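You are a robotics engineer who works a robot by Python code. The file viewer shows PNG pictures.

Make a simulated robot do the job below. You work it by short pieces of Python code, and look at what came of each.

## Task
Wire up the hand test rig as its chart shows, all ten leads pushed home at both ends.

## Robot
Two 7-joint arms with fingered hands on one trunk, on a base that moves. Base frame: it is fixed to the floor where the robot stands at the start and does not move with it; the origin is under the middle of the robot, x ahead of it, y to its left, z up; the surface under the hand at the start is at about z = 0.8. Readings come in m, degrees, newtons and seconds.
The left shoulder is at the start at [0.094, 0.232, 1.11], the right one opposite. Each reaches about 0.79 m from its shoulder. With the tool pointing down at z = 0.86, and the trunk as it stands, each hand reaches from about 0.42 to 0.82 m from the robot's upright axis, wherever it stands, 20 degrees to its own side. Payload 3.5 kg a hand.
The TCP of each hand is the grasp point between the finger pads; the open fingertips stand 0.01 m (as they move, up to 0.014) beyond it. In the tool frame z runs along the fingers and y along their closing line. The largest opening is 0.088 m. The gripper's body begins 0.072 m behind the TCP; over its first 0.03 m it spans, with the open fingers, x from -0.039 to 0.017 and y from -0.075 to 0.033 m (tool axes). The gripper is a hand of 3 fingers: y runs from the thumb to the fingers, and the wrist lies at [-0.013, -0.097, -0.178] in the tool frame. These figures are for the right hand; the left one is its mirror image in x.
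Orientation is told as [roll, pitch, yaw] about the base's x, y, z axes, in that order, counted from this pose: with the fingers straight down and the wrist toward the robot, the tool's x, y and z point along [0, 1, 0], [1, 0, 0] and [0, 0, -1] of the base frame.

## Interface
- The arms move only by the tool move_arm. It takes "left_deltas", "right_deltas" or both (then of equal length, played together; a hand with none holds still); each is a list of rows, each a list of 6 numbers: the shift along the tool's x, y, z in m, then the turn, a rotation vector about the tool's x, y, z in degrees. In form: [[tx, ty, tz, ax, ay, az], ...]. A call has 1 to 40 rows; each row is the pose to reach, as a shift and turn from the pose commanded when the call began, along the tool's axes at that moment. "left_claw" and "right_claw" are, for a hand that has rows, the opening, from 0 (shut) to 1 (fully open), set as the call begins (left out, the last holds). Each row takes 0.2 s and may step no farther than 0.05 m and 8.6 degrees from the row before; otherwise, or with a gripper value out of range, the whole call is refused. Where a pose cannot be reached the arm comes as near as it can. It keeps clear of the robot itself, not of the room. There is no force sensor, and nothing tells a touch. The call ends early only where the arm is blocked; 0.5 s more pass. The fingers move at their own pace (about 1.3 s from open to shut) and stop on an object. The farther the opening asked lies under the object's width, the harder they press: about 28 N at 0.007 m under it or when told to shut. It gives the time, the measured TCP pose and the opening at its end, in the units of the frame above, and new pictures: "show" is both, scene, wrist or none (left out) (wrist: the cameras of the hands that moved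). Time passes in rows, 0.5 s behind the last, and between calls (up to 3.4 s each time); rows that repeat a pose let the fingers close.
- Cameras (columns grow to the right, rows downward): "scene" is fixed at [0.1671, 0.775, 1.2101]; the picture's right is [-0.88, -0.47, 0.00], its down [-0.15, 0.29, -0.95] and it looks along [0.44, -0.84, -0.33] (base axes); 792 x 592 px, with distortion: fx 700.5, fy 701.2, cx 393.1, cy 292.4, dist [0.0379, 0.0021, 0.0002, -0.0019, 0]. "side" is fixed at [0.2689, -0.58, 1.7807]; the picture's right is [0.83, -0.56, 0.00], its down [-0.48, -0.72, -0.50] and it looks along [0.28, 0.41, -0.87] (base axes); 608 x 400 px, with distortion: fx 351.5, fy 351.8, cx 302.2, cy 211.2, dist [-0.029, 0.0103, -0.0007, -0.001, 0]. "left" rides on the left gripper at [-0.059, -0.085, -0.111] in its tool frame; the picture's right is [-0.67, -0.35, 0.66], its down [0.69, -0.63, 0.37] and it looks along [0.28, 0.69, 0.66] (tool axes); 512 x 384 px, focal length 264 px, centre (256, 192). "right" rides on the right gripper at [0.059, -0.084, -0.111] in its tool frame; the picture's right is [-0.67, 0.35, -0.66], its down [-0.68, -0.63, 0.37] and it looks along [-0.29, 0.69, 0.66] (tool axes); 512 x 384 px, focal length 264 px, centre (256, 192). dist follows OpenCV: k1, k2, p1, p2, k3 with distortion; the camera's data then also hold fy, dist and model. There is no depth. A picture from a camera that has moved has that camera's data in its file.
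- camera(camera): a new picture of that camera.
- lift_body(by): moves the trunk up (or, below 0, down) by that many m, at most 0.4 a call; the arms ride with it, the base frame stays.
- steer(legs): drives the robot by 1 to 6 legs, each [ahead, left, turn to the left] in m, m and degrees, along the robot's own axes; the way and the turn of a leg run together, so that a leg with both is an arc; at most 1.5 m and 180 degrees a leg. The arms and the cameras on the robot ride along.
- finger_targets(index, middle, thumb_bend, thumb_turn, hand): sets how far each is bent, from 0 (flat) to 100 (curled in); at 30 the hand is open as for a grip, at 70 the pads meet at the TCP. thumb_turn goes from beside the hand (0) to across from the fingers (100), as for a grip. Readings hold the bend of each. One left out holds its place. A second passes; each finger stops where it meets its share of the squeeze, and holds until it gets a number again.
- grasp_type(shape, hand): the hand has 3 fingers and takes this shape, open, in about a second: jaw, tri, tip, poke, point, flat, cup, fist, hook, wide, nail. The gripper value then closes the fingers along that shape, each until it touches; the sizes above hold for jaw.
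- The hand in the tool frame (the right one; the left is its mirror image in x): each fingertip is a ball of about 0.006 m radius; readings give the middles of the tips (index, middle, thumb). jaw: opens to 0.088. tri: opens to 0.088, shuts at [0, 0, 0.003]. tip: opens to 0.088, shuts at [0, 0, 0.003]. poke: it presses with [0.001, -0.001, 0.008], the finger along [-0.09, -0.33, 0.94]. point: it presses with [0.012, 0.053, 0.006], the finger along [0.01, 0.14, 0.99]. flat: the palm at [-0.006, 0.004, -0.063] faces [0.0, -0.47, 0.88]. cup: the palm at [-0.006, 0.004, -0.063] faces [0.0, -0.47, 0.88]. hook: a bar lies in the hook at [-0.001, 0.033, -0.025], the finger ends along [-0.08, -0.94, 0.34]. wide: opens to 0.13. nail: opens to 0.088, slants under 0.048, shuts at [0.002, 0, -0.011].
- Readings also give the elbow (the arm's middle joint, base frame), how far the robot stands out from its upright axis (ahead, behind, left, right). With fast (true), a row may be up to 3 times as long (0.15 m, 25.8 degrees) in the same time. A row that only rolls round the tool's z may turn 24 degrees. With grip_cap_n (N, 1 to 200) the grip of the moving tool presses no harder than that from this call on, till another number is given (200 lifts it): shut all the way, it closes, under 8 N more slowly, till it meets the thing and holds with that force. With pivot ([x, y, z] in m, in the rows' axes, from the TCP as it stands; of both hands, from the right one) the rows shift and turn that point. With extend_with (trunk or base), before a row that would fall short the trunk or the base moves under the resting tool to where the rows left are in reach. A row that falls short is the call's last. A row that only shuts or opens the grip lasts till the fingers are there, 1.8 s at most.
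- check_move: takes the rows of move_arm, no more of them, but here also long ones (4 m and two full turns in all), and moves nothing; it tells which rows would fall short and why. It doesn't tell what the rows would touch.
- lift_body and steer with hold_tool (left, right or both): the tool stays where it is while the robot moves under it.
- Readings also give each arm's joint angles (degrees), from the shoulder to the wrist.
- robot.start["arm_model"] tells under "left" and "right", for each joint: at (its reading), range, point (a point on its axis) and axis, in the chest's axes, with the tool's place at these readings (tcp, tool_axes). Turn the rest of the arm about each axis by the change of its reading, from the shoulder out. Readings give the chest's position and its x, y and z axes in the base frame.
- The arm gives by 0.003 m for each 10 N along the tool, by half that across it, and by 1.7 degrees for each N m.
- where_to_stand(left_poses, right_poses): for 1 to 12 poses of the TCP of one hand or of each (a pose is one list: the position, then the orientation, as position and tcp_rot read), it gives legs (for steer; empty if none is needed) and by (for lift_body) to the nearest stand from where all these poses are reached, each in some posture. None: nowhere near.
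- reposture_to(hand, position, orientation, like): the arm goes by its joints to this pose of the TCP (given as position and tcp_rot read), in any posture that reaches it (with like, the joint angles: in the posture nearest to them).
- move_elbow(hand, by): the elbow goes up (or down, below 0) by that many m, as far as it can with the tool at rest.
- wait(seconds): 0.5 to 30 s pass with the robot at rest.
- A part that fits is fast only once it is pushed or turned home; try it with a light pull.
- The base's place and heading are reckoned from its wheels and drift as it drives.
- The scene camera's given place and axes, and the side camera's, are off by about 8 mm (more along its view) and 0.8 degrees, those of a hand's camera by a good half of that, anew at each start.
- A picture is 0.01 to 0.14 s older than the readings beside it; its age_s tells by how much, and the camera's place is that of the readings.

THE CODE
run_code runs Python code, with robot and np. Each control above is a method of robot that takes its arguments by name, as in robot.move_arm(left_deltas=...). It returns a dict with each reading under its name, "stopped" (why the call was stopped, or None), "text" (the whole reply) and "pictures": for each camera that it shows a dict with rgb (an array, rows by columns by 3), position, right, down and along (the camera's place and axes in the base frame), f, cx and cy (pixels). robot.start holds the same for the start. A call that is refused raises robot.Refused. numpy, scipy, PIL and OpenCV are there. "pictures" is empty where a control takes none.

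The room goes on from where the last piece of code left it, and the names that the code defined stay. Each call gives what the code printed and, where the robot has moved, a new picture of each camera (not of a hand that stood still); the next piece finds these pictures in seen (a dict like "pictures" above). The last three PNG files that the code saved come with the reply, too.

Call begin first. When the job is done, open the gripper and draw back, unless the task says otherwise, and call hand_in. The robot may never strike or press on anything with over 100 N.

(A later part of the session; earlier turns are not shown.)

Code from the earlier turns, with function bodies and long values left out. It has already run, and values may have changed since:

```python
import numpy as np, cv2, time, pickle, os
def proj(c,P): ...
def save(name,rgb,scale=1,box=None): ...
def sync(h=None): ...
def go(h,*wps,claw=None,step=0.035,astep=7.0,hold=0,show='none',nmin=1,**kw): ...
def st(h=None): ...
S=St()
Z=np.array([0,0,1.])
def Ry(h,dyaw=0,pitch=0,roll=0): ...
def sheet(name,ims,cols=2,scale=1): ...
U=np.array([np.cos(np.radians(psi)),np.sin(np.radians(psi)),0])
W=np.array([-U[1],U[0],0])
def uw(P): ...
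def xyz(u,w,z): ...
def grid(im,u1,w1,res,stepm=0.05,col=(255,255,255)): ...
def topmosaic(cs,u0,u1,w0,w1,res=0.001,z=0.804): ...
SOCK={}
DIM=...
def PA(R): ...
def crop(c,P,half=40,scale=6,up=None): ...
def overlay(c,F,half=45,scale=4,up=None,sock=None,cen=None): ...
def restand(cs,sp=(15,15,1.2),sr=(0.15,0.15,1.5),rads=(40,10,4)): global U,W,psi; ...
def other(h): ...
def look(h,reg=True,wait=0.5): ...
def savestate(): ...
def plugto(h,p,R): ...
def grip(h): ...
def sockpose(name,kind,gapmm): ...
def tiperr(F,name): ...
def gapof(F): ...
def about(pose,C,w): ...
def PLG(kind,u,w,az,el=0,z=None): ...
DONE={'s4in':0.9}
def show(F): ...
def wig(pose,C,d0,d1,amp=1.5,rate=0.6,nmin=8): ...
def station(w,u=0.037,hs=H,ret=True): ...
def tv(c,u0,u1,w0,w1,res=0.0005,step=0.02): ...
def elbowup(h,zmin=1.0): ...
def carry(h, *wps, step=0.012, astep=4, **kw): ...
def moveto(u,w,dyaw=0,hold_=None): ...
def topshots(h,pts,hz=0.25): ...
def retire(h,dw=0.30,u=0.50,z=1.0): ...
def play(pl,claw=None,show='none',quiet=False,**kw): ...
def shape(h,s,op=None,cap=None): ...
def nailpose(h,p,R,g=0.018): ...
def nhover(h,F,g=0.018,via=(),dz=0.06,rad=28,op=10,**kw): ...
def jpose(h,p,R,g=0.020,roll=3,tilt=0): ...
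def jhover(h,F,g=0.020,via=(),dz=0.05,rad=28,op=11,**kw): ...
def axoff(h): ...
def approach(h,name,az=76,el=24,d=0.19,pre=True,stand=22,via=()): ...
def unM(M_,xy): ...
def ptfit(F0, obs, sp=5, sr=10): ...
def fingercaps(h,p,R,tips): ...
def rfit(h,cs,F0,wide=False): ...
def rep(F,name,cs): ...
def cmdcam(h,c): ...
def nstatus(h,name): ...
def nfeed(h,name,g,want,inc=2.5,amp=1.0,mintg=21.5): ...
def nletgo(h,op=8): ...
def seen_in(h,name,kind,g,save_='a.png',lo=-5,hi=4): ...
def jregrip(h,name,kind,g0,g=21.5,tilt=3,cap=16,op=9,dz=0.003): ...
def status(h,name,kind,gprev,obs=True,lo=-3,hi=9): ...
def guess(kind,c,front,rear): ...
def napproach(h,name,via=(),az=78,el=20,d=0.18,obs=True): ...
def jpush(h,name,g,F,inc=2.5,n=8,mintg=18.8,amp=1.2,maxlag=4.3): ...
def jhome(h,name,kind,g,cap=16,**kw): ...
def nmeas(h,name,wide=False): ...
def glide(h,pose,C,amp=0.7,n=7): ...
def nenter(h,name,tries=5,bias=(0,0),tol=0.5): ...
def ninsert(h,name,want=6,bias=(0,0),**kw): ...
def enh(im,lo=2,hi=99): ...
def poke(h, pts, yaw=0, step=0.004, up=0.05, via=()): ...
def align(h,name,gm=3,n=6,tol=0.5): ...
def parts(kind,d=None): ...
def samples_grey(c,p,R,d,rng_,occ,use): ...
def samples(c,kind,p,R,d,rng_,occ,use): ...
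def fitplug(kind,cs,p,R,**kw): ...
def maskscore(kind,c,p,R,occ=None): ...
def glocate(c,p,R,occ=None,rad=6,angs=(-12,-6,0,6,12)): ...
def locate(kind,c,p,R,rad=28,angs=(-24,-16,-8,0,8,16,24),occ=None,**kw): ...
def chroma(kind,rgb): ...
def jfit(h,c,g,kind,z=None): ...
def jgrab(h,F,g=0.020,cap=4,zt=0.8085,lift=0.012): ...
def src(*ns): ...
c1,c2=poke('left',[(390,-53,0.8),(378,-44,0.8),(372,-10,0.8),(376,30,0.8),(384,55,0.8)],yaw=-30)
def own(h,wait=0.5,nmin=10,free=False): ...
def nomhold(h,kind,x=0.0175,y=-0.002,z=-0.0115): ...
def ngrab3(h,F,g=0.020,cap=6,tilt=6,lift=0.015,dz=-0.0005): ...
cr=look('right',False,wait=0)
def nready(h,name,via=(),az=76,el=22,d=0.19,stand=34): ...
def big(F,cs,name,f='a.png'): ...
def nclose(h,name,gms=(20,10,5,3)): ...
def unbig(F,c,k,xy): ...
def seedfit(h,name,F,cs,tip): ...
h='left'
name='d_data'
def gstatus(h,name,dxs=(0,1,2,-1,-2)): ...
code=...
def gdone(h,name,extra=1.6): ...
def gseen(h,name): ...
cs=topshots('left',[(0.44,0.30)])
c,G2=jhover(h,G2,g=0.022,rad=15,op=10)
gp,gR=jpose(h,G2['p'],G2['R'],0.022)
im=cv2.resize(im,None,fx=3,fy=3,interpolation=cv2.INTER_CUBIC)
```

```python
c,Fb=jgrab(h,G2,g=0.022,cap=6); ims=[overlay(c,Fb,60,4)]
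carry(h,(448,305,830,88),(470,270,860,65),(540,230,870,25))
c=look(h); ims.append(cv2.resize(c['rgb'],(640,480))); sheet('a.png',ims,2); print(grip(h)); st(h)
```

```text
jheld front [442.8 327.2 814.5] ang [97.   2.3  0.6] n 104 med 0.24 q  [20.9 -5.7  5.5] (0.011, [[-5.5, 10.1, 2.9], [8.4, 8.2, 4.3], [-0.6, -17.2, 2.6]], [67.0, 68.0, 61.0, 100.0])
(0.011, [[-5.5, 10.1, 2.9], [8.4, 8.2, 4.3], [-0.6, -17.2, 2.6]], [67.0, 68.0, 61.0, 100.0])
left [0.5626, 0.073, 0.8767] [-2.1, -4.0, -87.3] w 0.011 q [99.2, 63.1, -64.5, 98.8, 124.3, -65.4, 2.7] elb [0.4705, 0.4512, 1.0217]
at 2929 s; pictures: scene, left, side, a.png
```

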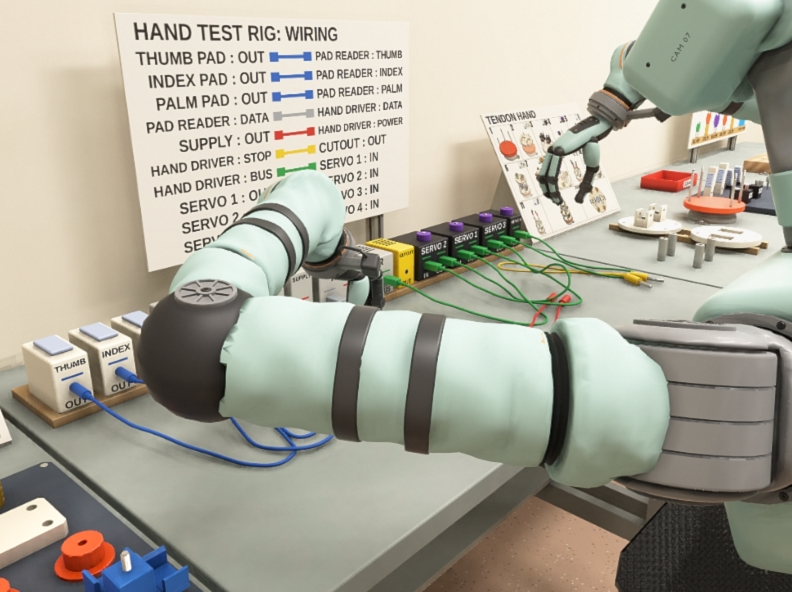

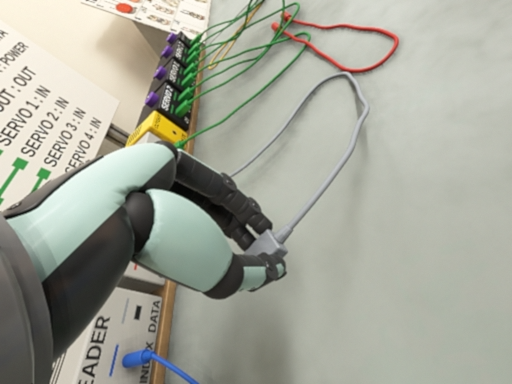

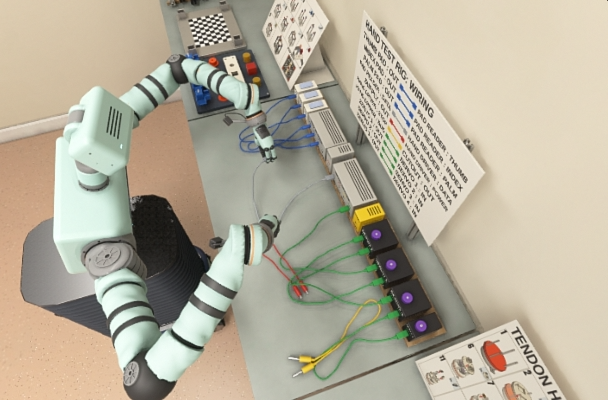

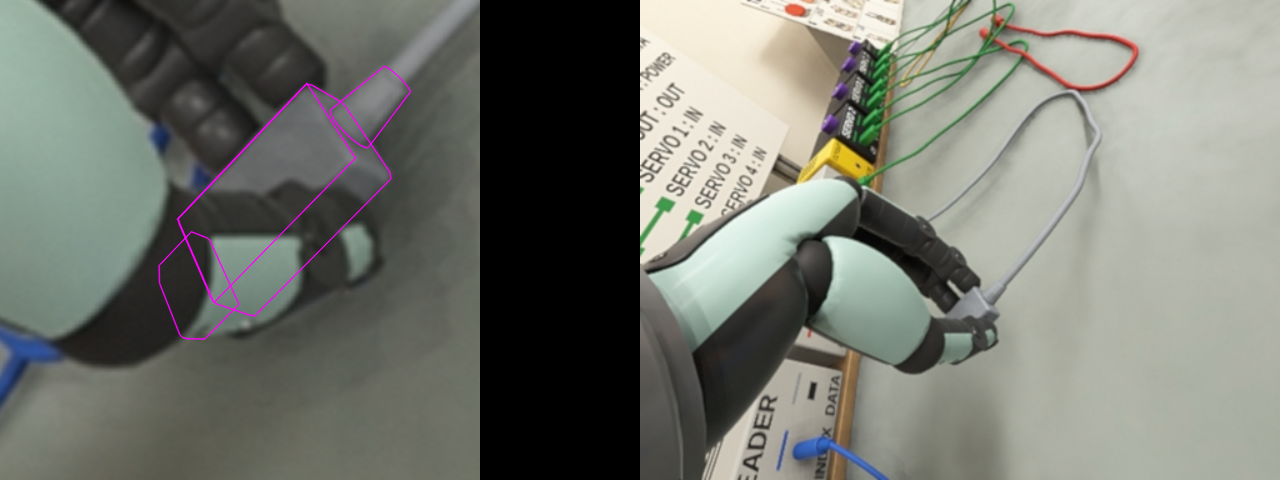

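```python
elbowup('left',1.06); moveto(0.035,0.16,hold_='left')
restand([look('left',False),look('right',False,wait=0)]); sync()
name='r_data'; F,cs=nready(h,name,via=[(600,215,860,5)],stand=30)
```

```text
elbow left 1.0217 -> 1.0658 None
base [ 0.036  0.162 -0.415]
restand {'n': 35, 'med': 0.12, 'dx': array([-0.5 , -1.06, -0.38, -0.02,  0.07,  0.16]), 'sd': array([1.32, 2.19, 0.65, 0.11, 0.13, 0.45])}
restand {'n': 36, 'med': 0.06, 'dx': array([-2.17,  0.42,  0.1 ,  0.01,  0.01,  0.05]), 'sd': array([0.66, 1.34, 0.63, 0.12, 0.13, 0.15])}
 reg [25, 80] n 188 inl 108 tip [-27.34   0.16   0.07] ang [-1.  -0.5 -0.3] voff [0.1 0.1]
obs [645.   1. 941.] tilt -1.7 [20.7 -5.2  5.7] 0.0109
at 2945 s; pictures: scene, right, left, side, a.png
```

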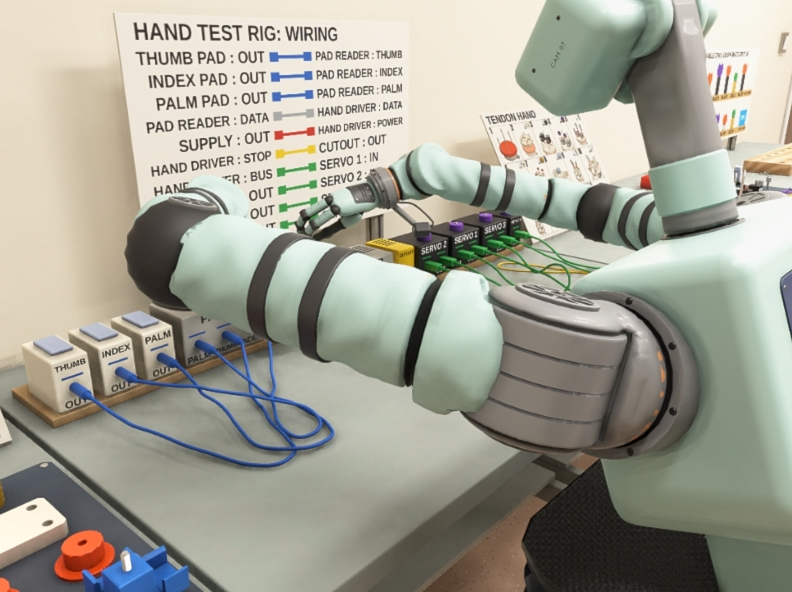

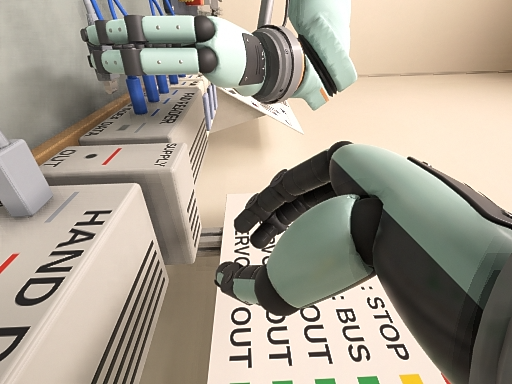

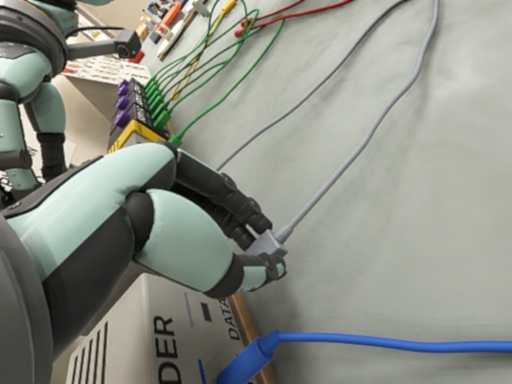

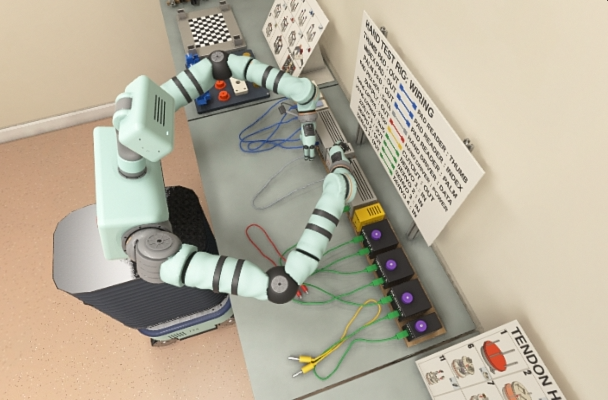

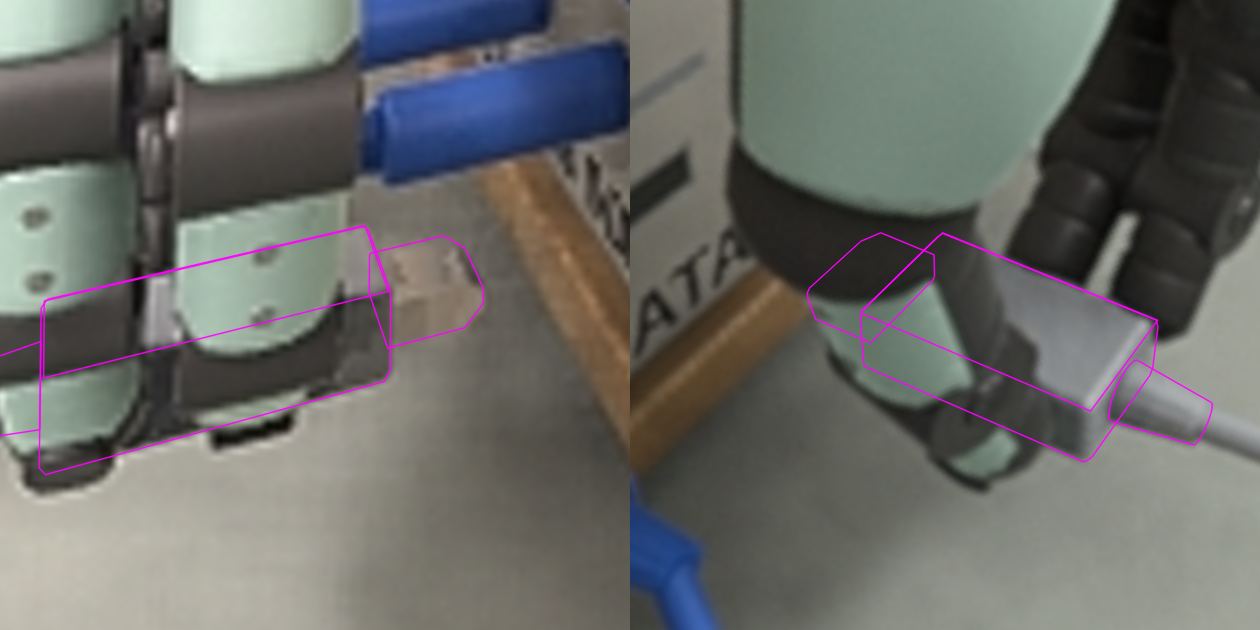

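```python
F,cs=nclose(h,name,(15,7,4,3)); C=xyz(*SOCK[name]); L=DIM['grey'][3]
for i in range(5):
    p,R=sockpose(name,'grey',L+2.2); glide(h,plugto(h,p+Z*0.0002,R),C); F,cs=nmeas(h,name); e=tiperr(F,name); a=PA(F['R'])
    if np.hypot(e[1],e[2]-0.2)<0.5+0.1*i and max(abs(a))<1.8: break
glide(h,(S.cmd[h][0]+U*(-e[0]+2.2)/1000,S.cmd[h][1]),C); g,F,cs=gstatus(h,name,(0,1,-1,-2))
big(F,cs,name)
```

```text
reg [23, 78] n 185 inl 104 tip [-15.24  -0.41   0.68] ang [0.2 0.4 0.2] voff [0.1 0.1]
 reg [18, 72] n 176 inl 99 tip [-7.28  0.44  0.36] ang [0.4 0.3 0.5] voff [0.2 0.2]
 reg [16, 63] n 171 inl 100 tip [-3.95 -0.36 -0.48] ang [-0.1 -0.  -0.1] voff [0.2 0.2]
 reg [14, 64] n 169 inl 99 tip [-2.7   0.01  0.64] ang [ 0.   0.1 -0.1] voff [0.1 0.1]
tilt -2.5 [20.5 -5.6  5.3] 0.011
 reg [16, 63] n 179 inl 97 tip [-2.22 -0.04 -0.07] ang [-0.1  1.6 -0. ] voff [0.2 0.2]
 tcp gap 28.8 e [-0.6 -1.1  0.1] | plug gap 8.2 tip [ 1.2  -0.51  0.73] ang [1.7 3.  0.5] inl 92 inhand [20.4 -5.8  4.7] w 0.0082
at 2956 s; pictures: scene, left, side, a.png
```

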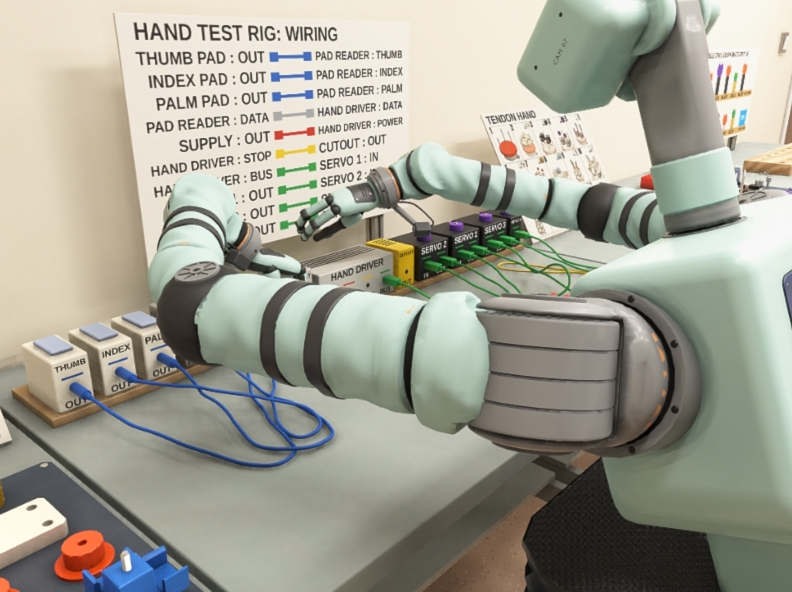

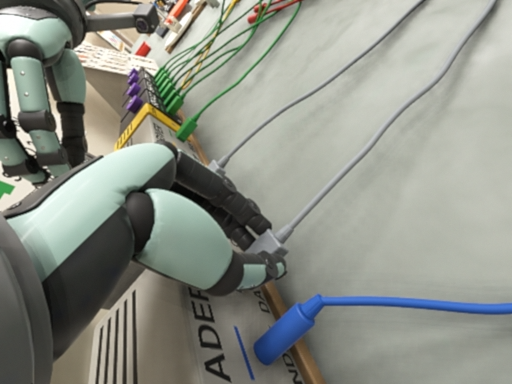

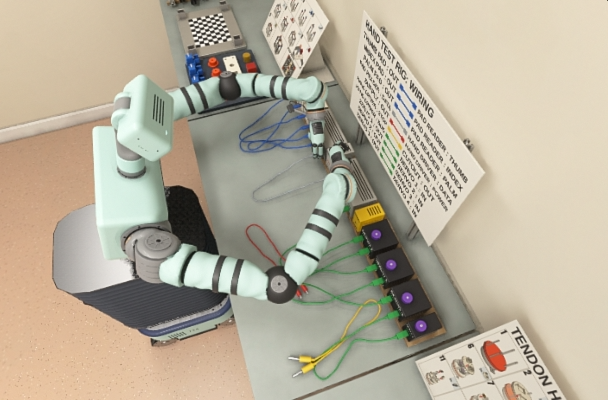

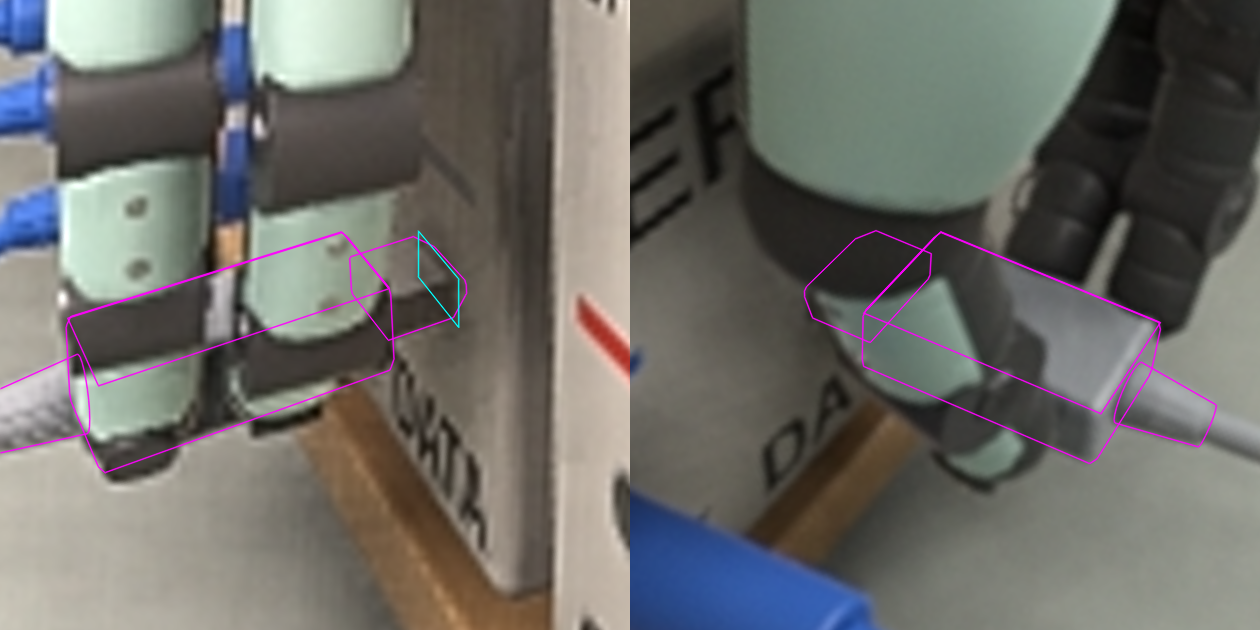

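```python
a=PA(F['R']); glide(h,about(S.cmd[h],C,-0.7*a[0]*Z+0.7*a[1]*W),C,0.5); g,F,cs=gstatus(h,name,(0,1,-1))
play({h:wig(S.cmd[h],C,0,2.0,1.0,nmin=7)}); g0=g; g,F,cs=gstatus(h,name,(0,1,-1,-2))
if g<7.2:
    go(h,(None,None),claw=0,hold=4,grip_cap_n=13)
    for k in range(5):
        if F['tg']<19.3: break
        play({h:wig(S.cmd[h],C,0,min(2.2,F['tg']-18.3),1.0,nmin=7)}); g,F,cs=gstatus(h,name,(0,1,-1,-2))
        if g<1.2: break
big(F,cs,name); print(grip(h))
```

```text
tcp gap 28.3 e [0.3 0.3 0.6] | plug gap 7.8 tip [ 1.65 -0.62  0.99] ang [-0.8  0.5  1. ] inl 97 inhand [20.5 -5.7  4.9] w 0.0084
 tcp gap 26.9 e [-0.6  0.1  0.1] | plug gap 6.7 tip [ 2.75 -0.67  0.91] ang [-0.9 -0.1  1.3] inl 98 inhand [20.2 -5.5  5. ] w 0.0084
 tcp gap 25.2 e [-0.5  0.1  0. ] | plug gap 6.2 tip [ 3.18 -0.1   0.74] ang [ 1.  -1.4  2.1] inl 89 inhand [19.  -5.5  5. ] w 0.0091
 tcp gap 23.7 e [-0.6 -0.2  0.9] | plug gap 5.1 tip [ 4.29 -0.32  0.88] ang [ 1.  -3.5  2.7] inl 88 inhand [18.6 -5.5  5.4] w 0.0098
 tcp gap 22.4 e [-0.9  0.2  0.4] | plug gap 4.6 tip [4.77 0.1  0.94] ang [ 1.2 -4.   2.8] inl 94 inhand [17.8 -5.6  5.8] w 0.0096
 tcp gap 19.2 e [ 1.   0.4 -0.6] | plug gap 1.2 tip [8.23 0.02 0.74] ang [ 0.2 -2.3  1.9] inl 89 inhand [18.1 -5.3  5.7] w 0.0089
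(0.0089, [[-5.1, 10.1, 2.8], [9.1, 8.0, 4.4], [-0.5, -14.9, 2.8]], [67.0, 67.0, 63.0, 100.0])
at 2970 s; pictures: scene, left, side, a.png
```

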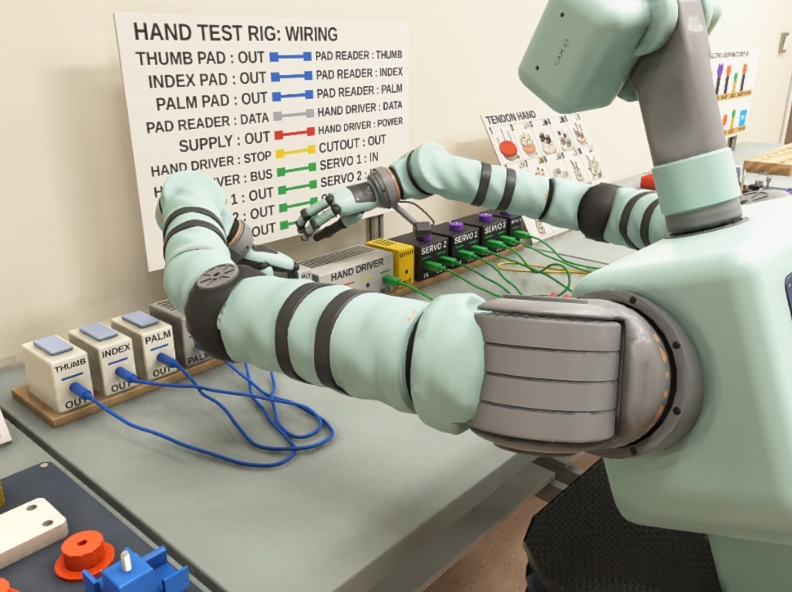

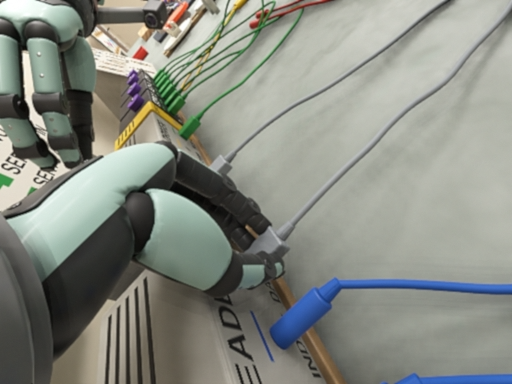

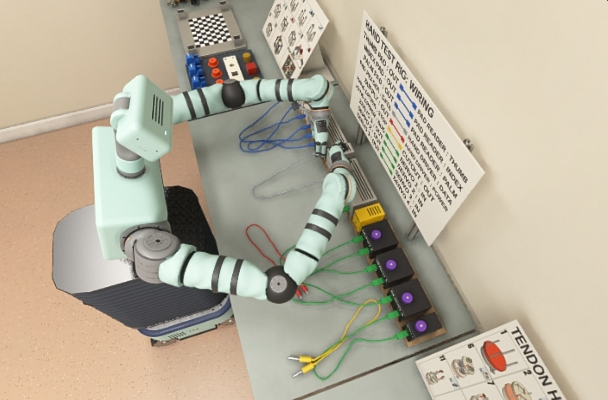

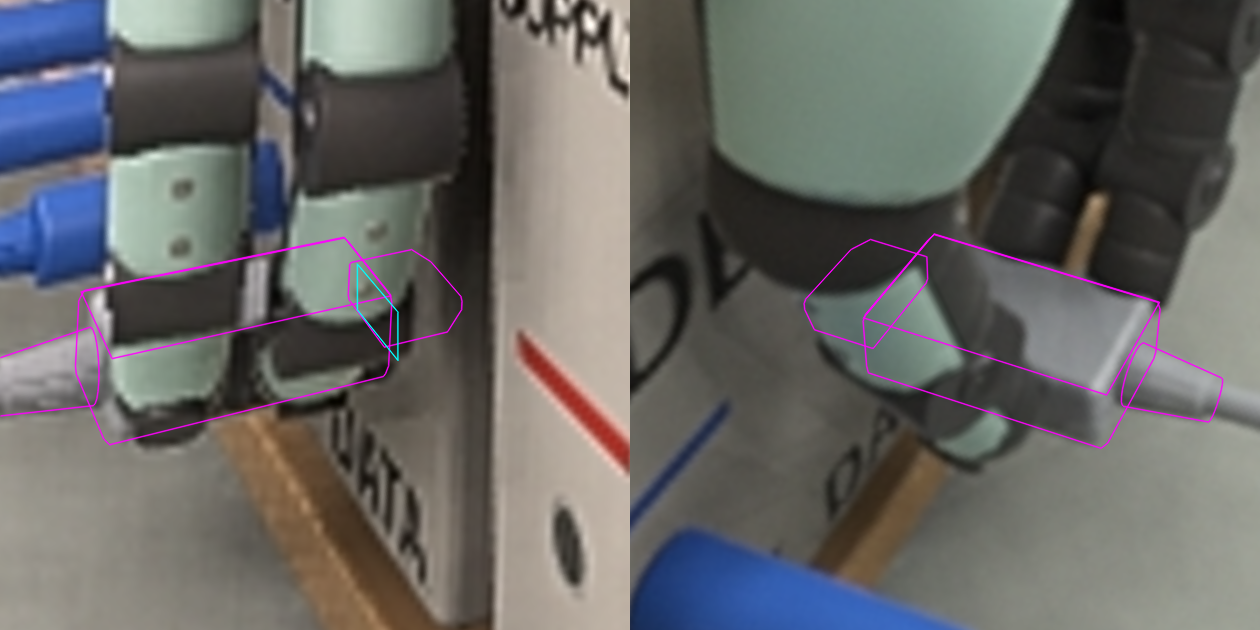

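```python
F,cs=gdone(h,name,1.3); savestate()
```

```text
tcp gap 18.7 e [-0.8 -0.1 -0.6] | plug gap 0.8 tip [8.58 0.13 0.87] ang [ 0.5 -0.7  1.8] inl 99 inhand [17.9 -5.4  5.2] w 0.009
SEEN r_data front [713.9 211.2 840.1] ang [ 0.5 -0.9  1.2] n 292 med 0.27 q  gap 1.0 [65, 13]
at 2978 s; pictures: scene, left, side, a.png
```

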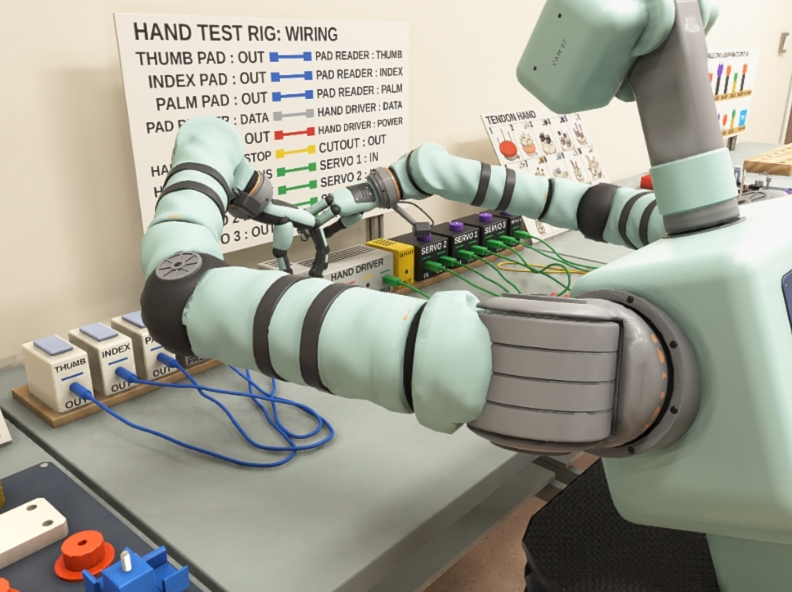

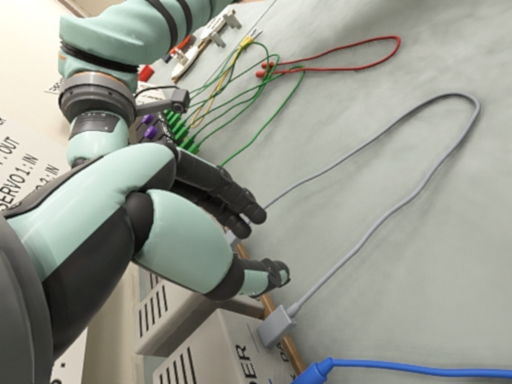

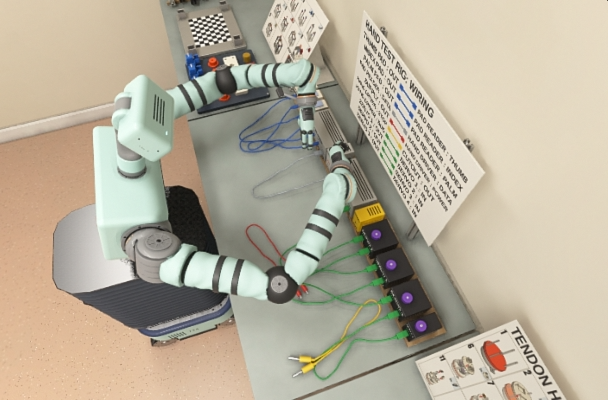

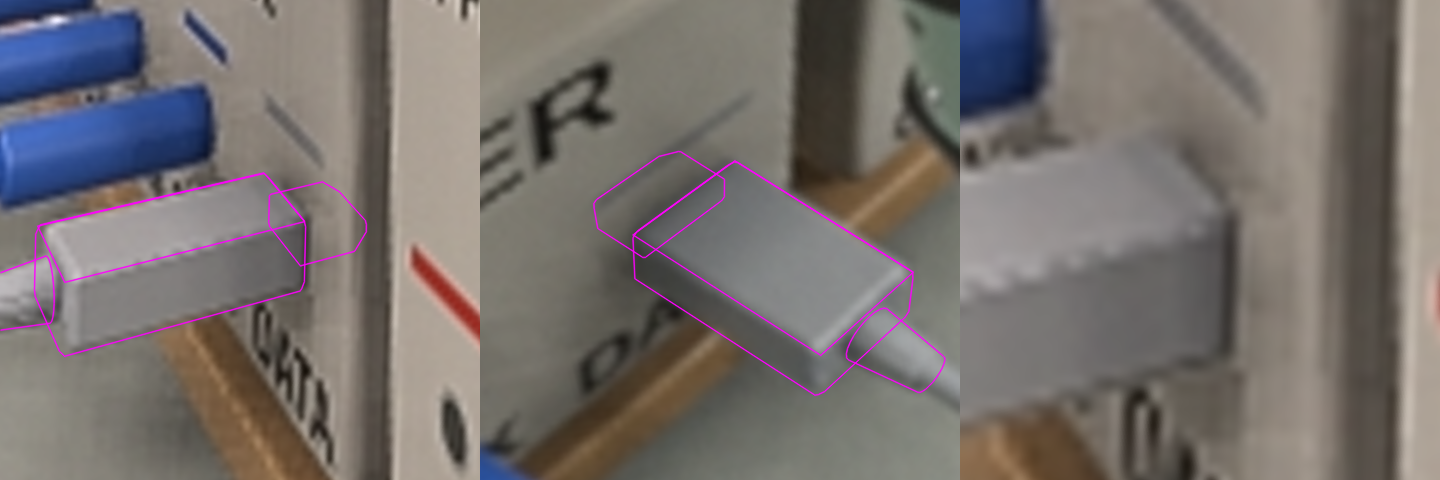

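```python
retire('right',0.27); retire('left',0.27); elbowup('left',1.08)
_=station(-0.05,-0.09,ret=False); retire('left',0.27)
cs=topshots('right',[(0.47,-0.2),(0.42,-0.08)]); retire('right',0.27); cs+=topshots('left',[(0.44,0.06),(0.40,0.2)])
print([c['reg']['n'] for c in cs])
im=topmosaic(cs,0.29,0.70,-0.32,0.34,0.0006); save('a.png',grid(im,0.70,0.34,0.0006,0.02)); save('b.png',cs[0]['rgb'],4,(80,80,340,300))
```

```text
base [-0.094 -0.05  -0.31 ]
restand {'n': 151, 'med': 0.1, 'dx': array([1.73, 4.1 , 0.13, 0.01, 0.03, 0.01]), 'sd': array([0.3 , 0.2 , 0.33, 0.02, 0.09, 0.03])}
restand {'n': 101, 'med': 0.08, 'dx': array([ 1.27,  3.93, -0.94, -0.03,  0.04,  0.08]), 'sd': array([0.35, 0.23, 0.4 , 0.03, 0.11, 0.04])}
[73, 65, 64, 37]
at 3007 s; pictures: scene, right, left, side, a.png, b.png
```

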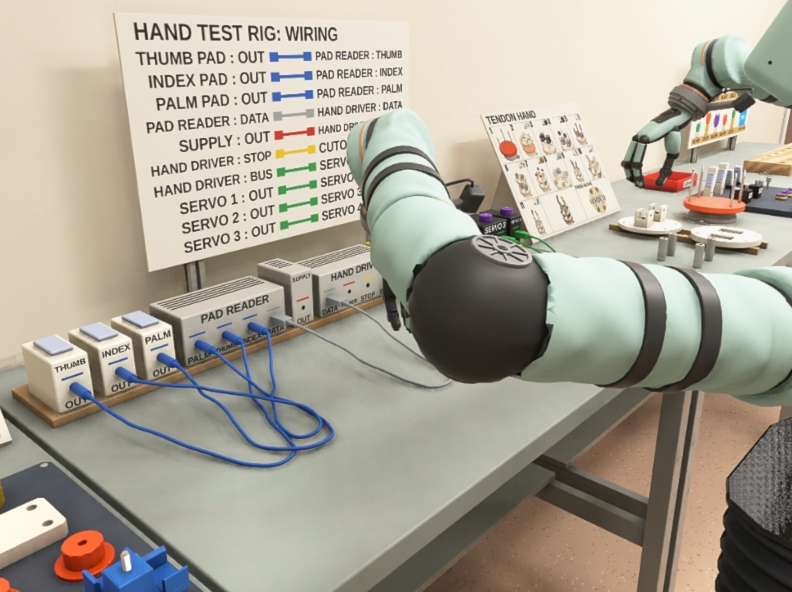

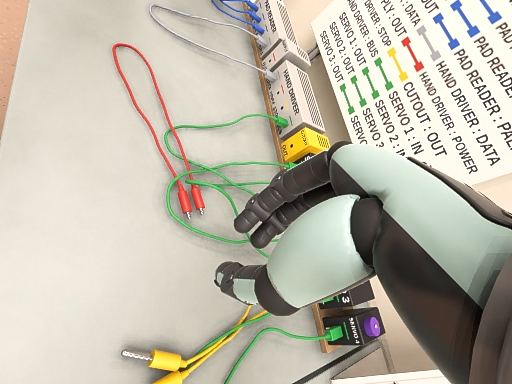

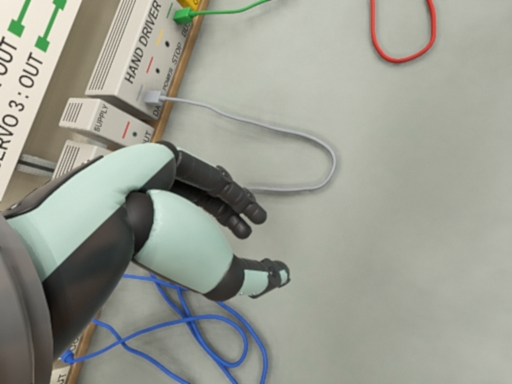

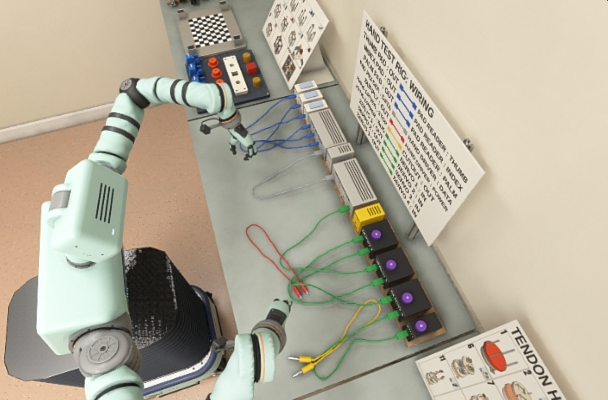

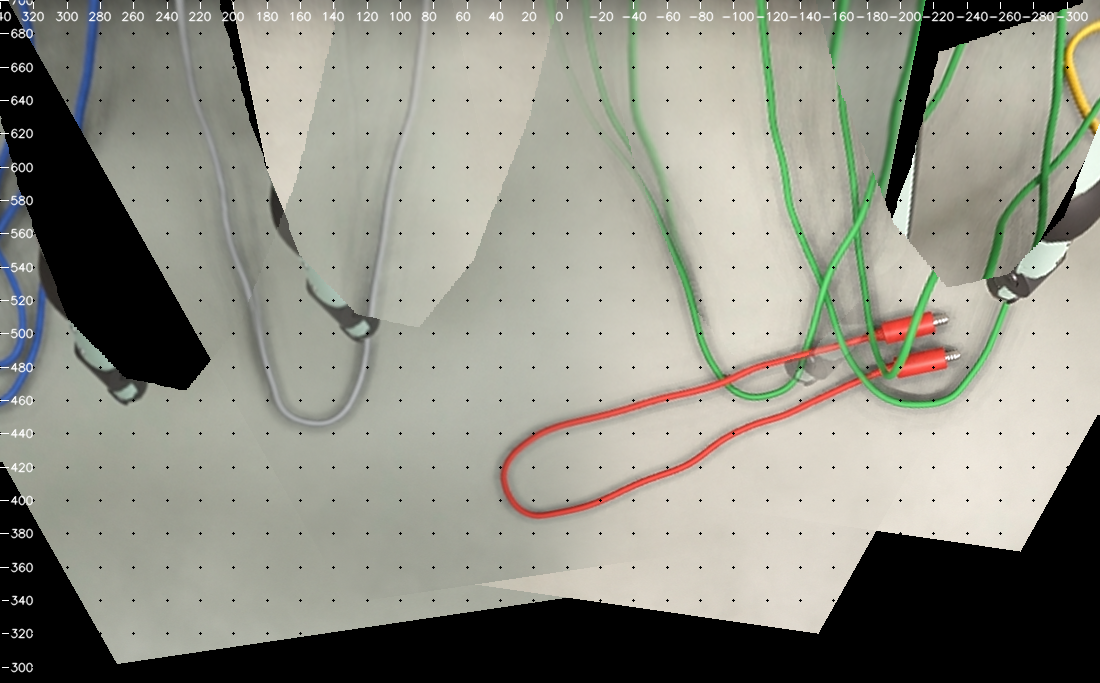

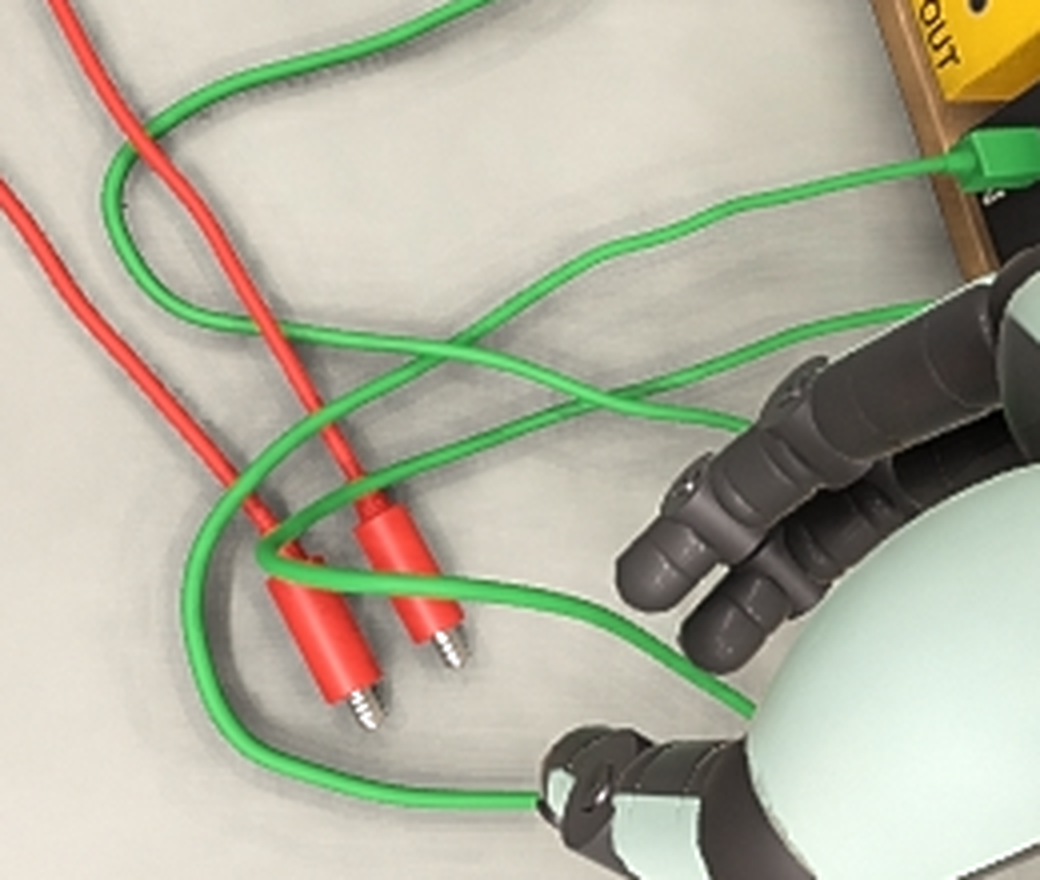

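```python
c1,c2=poke('left',[(413,16,0.4),(408,60,0.4),(392,130,0.4),(385,170,0.4)],yaw=-45)
cr=look('right',wait=0); sheet('a.png',[c1['rgb'],c2['rgb']],2,1.3); save('b.png',cr['rgb'],4,(60,0,300,260))
```

```text
elbow left 0.9613 -> 1.0102 None
poke tip [-2.5  0.7  3.6] reg 0
!! left err mm [  1.1  -2.6 -29.2] deg [ 0.1 -0.4 -0.2]
STOPPED: None time_s: 3026.7
left_position: [0.4196, 0.0558, 0.8304]
left_tcp_rot: [0.1, 0.4, -151.2]
left_gripper_width: 0.0002
left_shape: poke
left_bend: [72.0, 93.0, 100.0, 100.0]
left_fingertips: [[-0.0024, -0.0007, 0.0014], [0.0072, -0.003, -0.0398], [-0.0045, -0.0028, -0.0339]]
left_joint angles: [81.0, 73.4, -50.2, 102.1, 163.8, -114.7, -46.7]
left_elbow: [0.3529, 0.3349, 0.9813]
left hand out of reach,
Traceback (most recent call last):
  File "code269", line 1, in <module>
    c1,c2=poke('left',[(413,16,0.4),(408,60,0.4),(392,130,0.4),(385,170,0.4)],yaw=-45)
          ~~~~^^^^^^^^^^^^^^^^^^^^^^^^^^^^^^^^^^^^^^^^^^^^^^^^^^^^^^^^^^^^^^^^^^^^^^^^
RuntimeError: stopped
at 3027 s; pictures: scene, left, side
```

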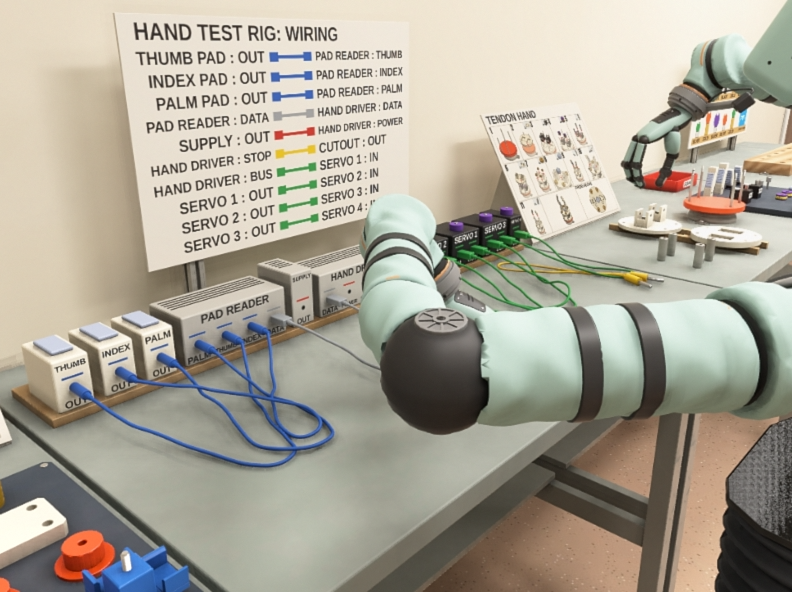

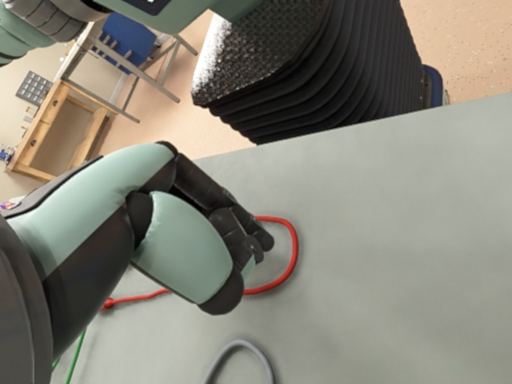

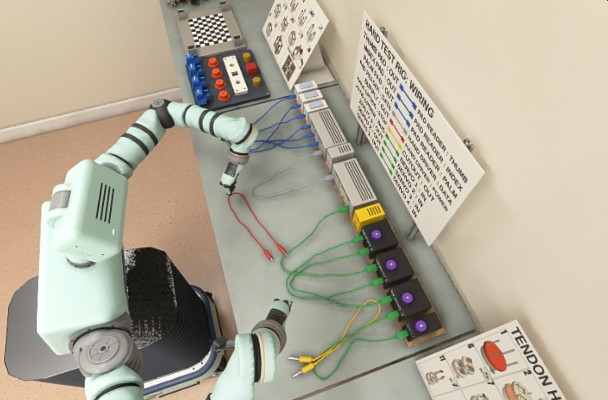

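```python
h='left'; p,R=S.cmd[h]; go(h,(p+Z*0.002,Ry(h,-25)),(p+Z*0.06,Ry(h,0)),step=0.015,hold=1)
retire('left',0.27); shape('left','jaw',26)
cs=topshots('right',[(0.44,-0.1)]); c=cs[0]; print(c['reg'])
save('a.png',tv(c,0.32,0.6,-0.2,0.12,0.0004,0.02)); save('b.png',c['rgb'],2)
```

```text
{'n': 80, 'med': 0.09, 'dx': array([ 0.1 ,  0.58, -0.02,  0.01, -0.  ,  0.06]), 'sd': array([0.64, 0.63, 0.64, 0.07, 0.11, 0.1 ])}
at 3037 s; pictures: scene, right, left, side, a.png, b.png
```

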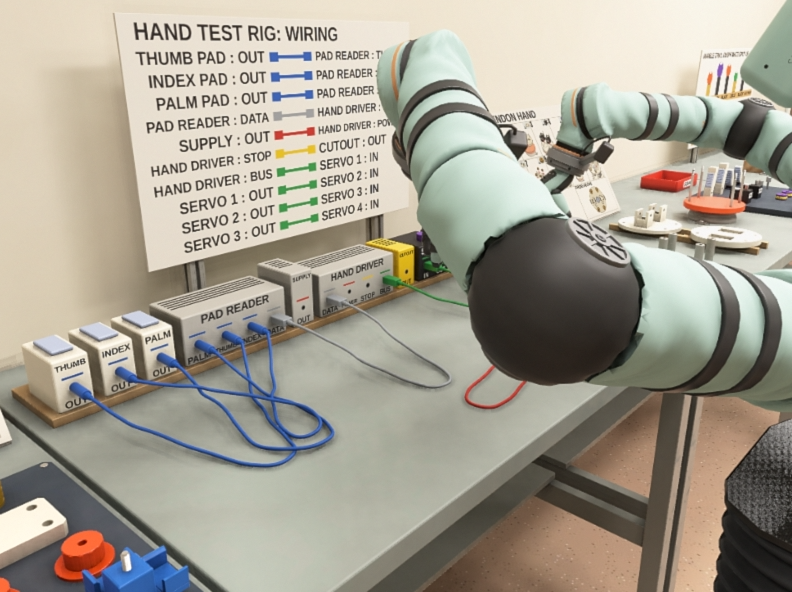

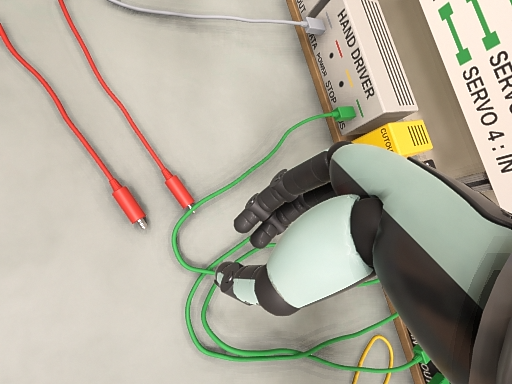

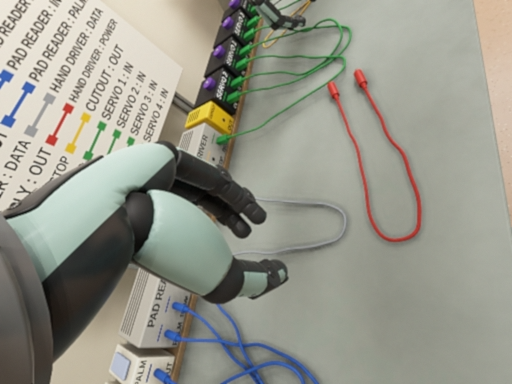

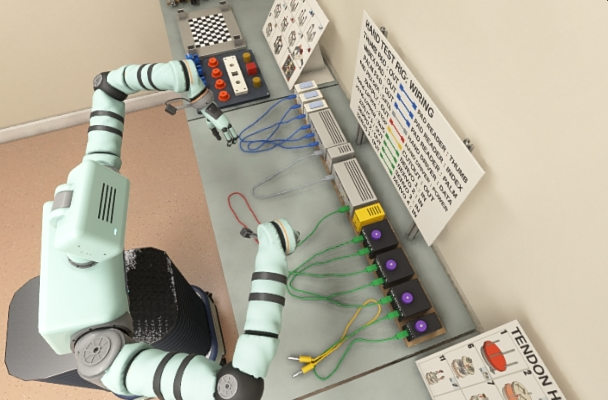

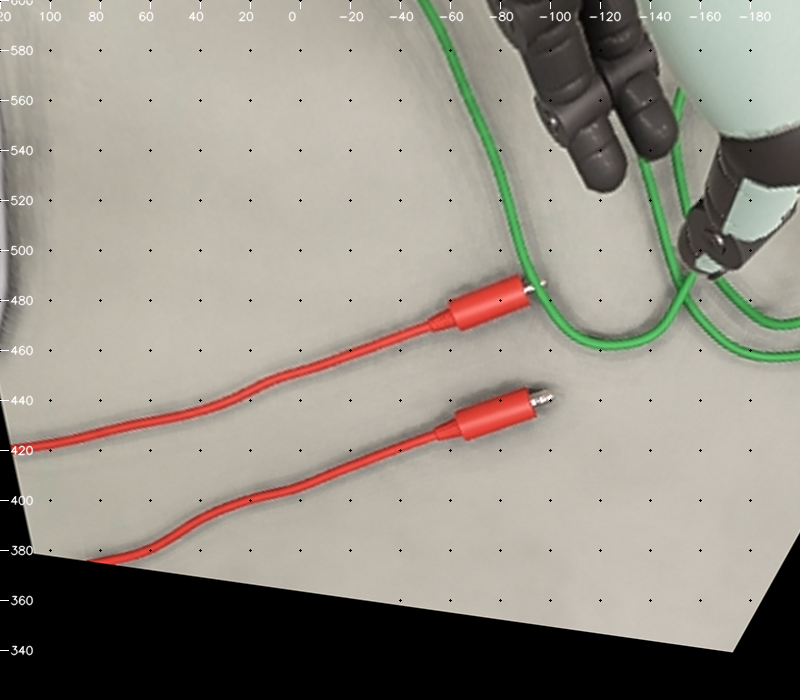

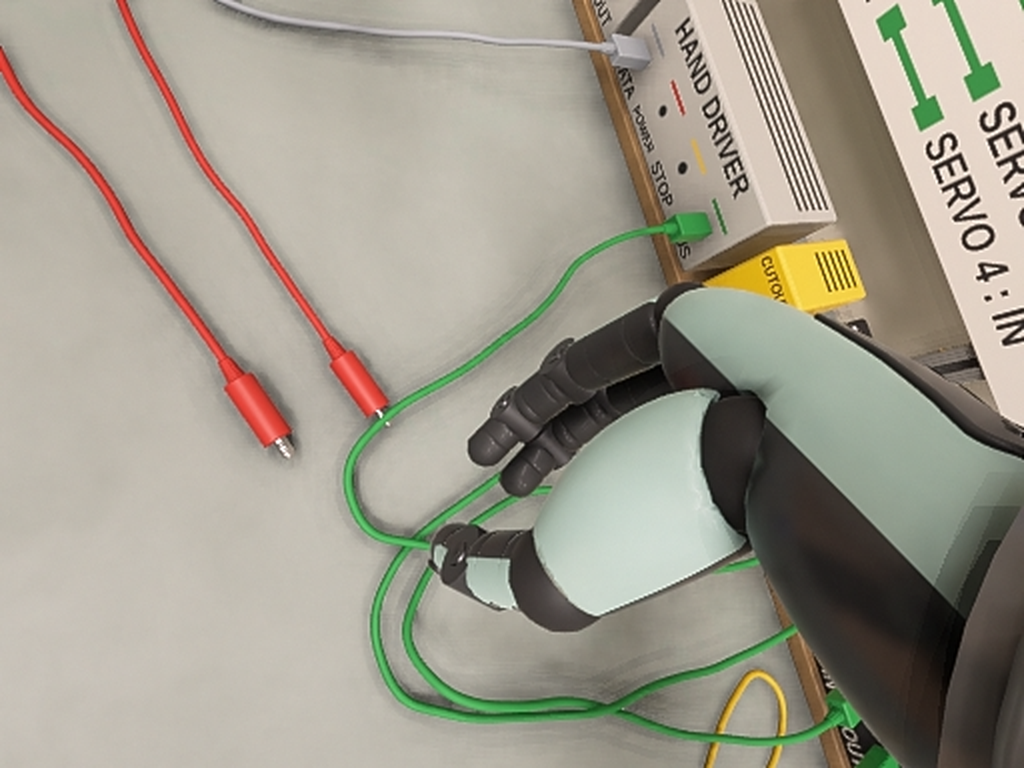

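```python
h='right'
R2=guess('red',c,(137,220),(118,191)); R2=locate('red',c,R2['p'],R2['R'],8); print(show(R2))
R1=guess('red',c,(189,204),(172,180)); R1=locate('red',c,R1['p'],R1['R'],8); print(show(R1))
c,R2=nhover(h,R2,g=0.02,rad=10); ims=[overlay(c,R2,60,4)]
if R2['n']>60:
    c,Fb=ngrab3(h,R2,tilt=6,g=0.021); ims.append(overlay(c,Fb,60,4))
sheet('a.png',ims,2); st(h)
```

```text
front [439.3 -92.2 806.2] ang [-70.9   0.   -0. ] n 116 med 0.07 q 1.09
front [484.3 -89.6 806.2] ang [-68.9   0.   -0. ] n 96 med 0.12 q 1.04
nhover front [439.5 -92.8 806.2] ang [-71.  -0.  -0.] n 126 med 0.03 q 1.08 reg 92
nheld front [438.7 -91.7 821.1] ang [-70.   -0.6  -0. ] n 82 med 0.06 q  [-17.9  -1.   -9.2] (0.0083, [[3.0, 9.4, -10.9], [-7.4, -2.4, -48.6], [1.4, -12.9, -11.8]], [74.0, 100.0, 50.0, 100.0]) 6.5492759033224015
right [0.3986, -0.1903, 0.8109] [-6.0, 0.0, 3.0] w 0.0083 q [115.1, 50.1, -87.0, 120.9, 83.2, -89.3, 109.0] elb [0.2085, -0.4549, 1.0558]
at 3051 s; pictures: scene, right, side, a.png
```

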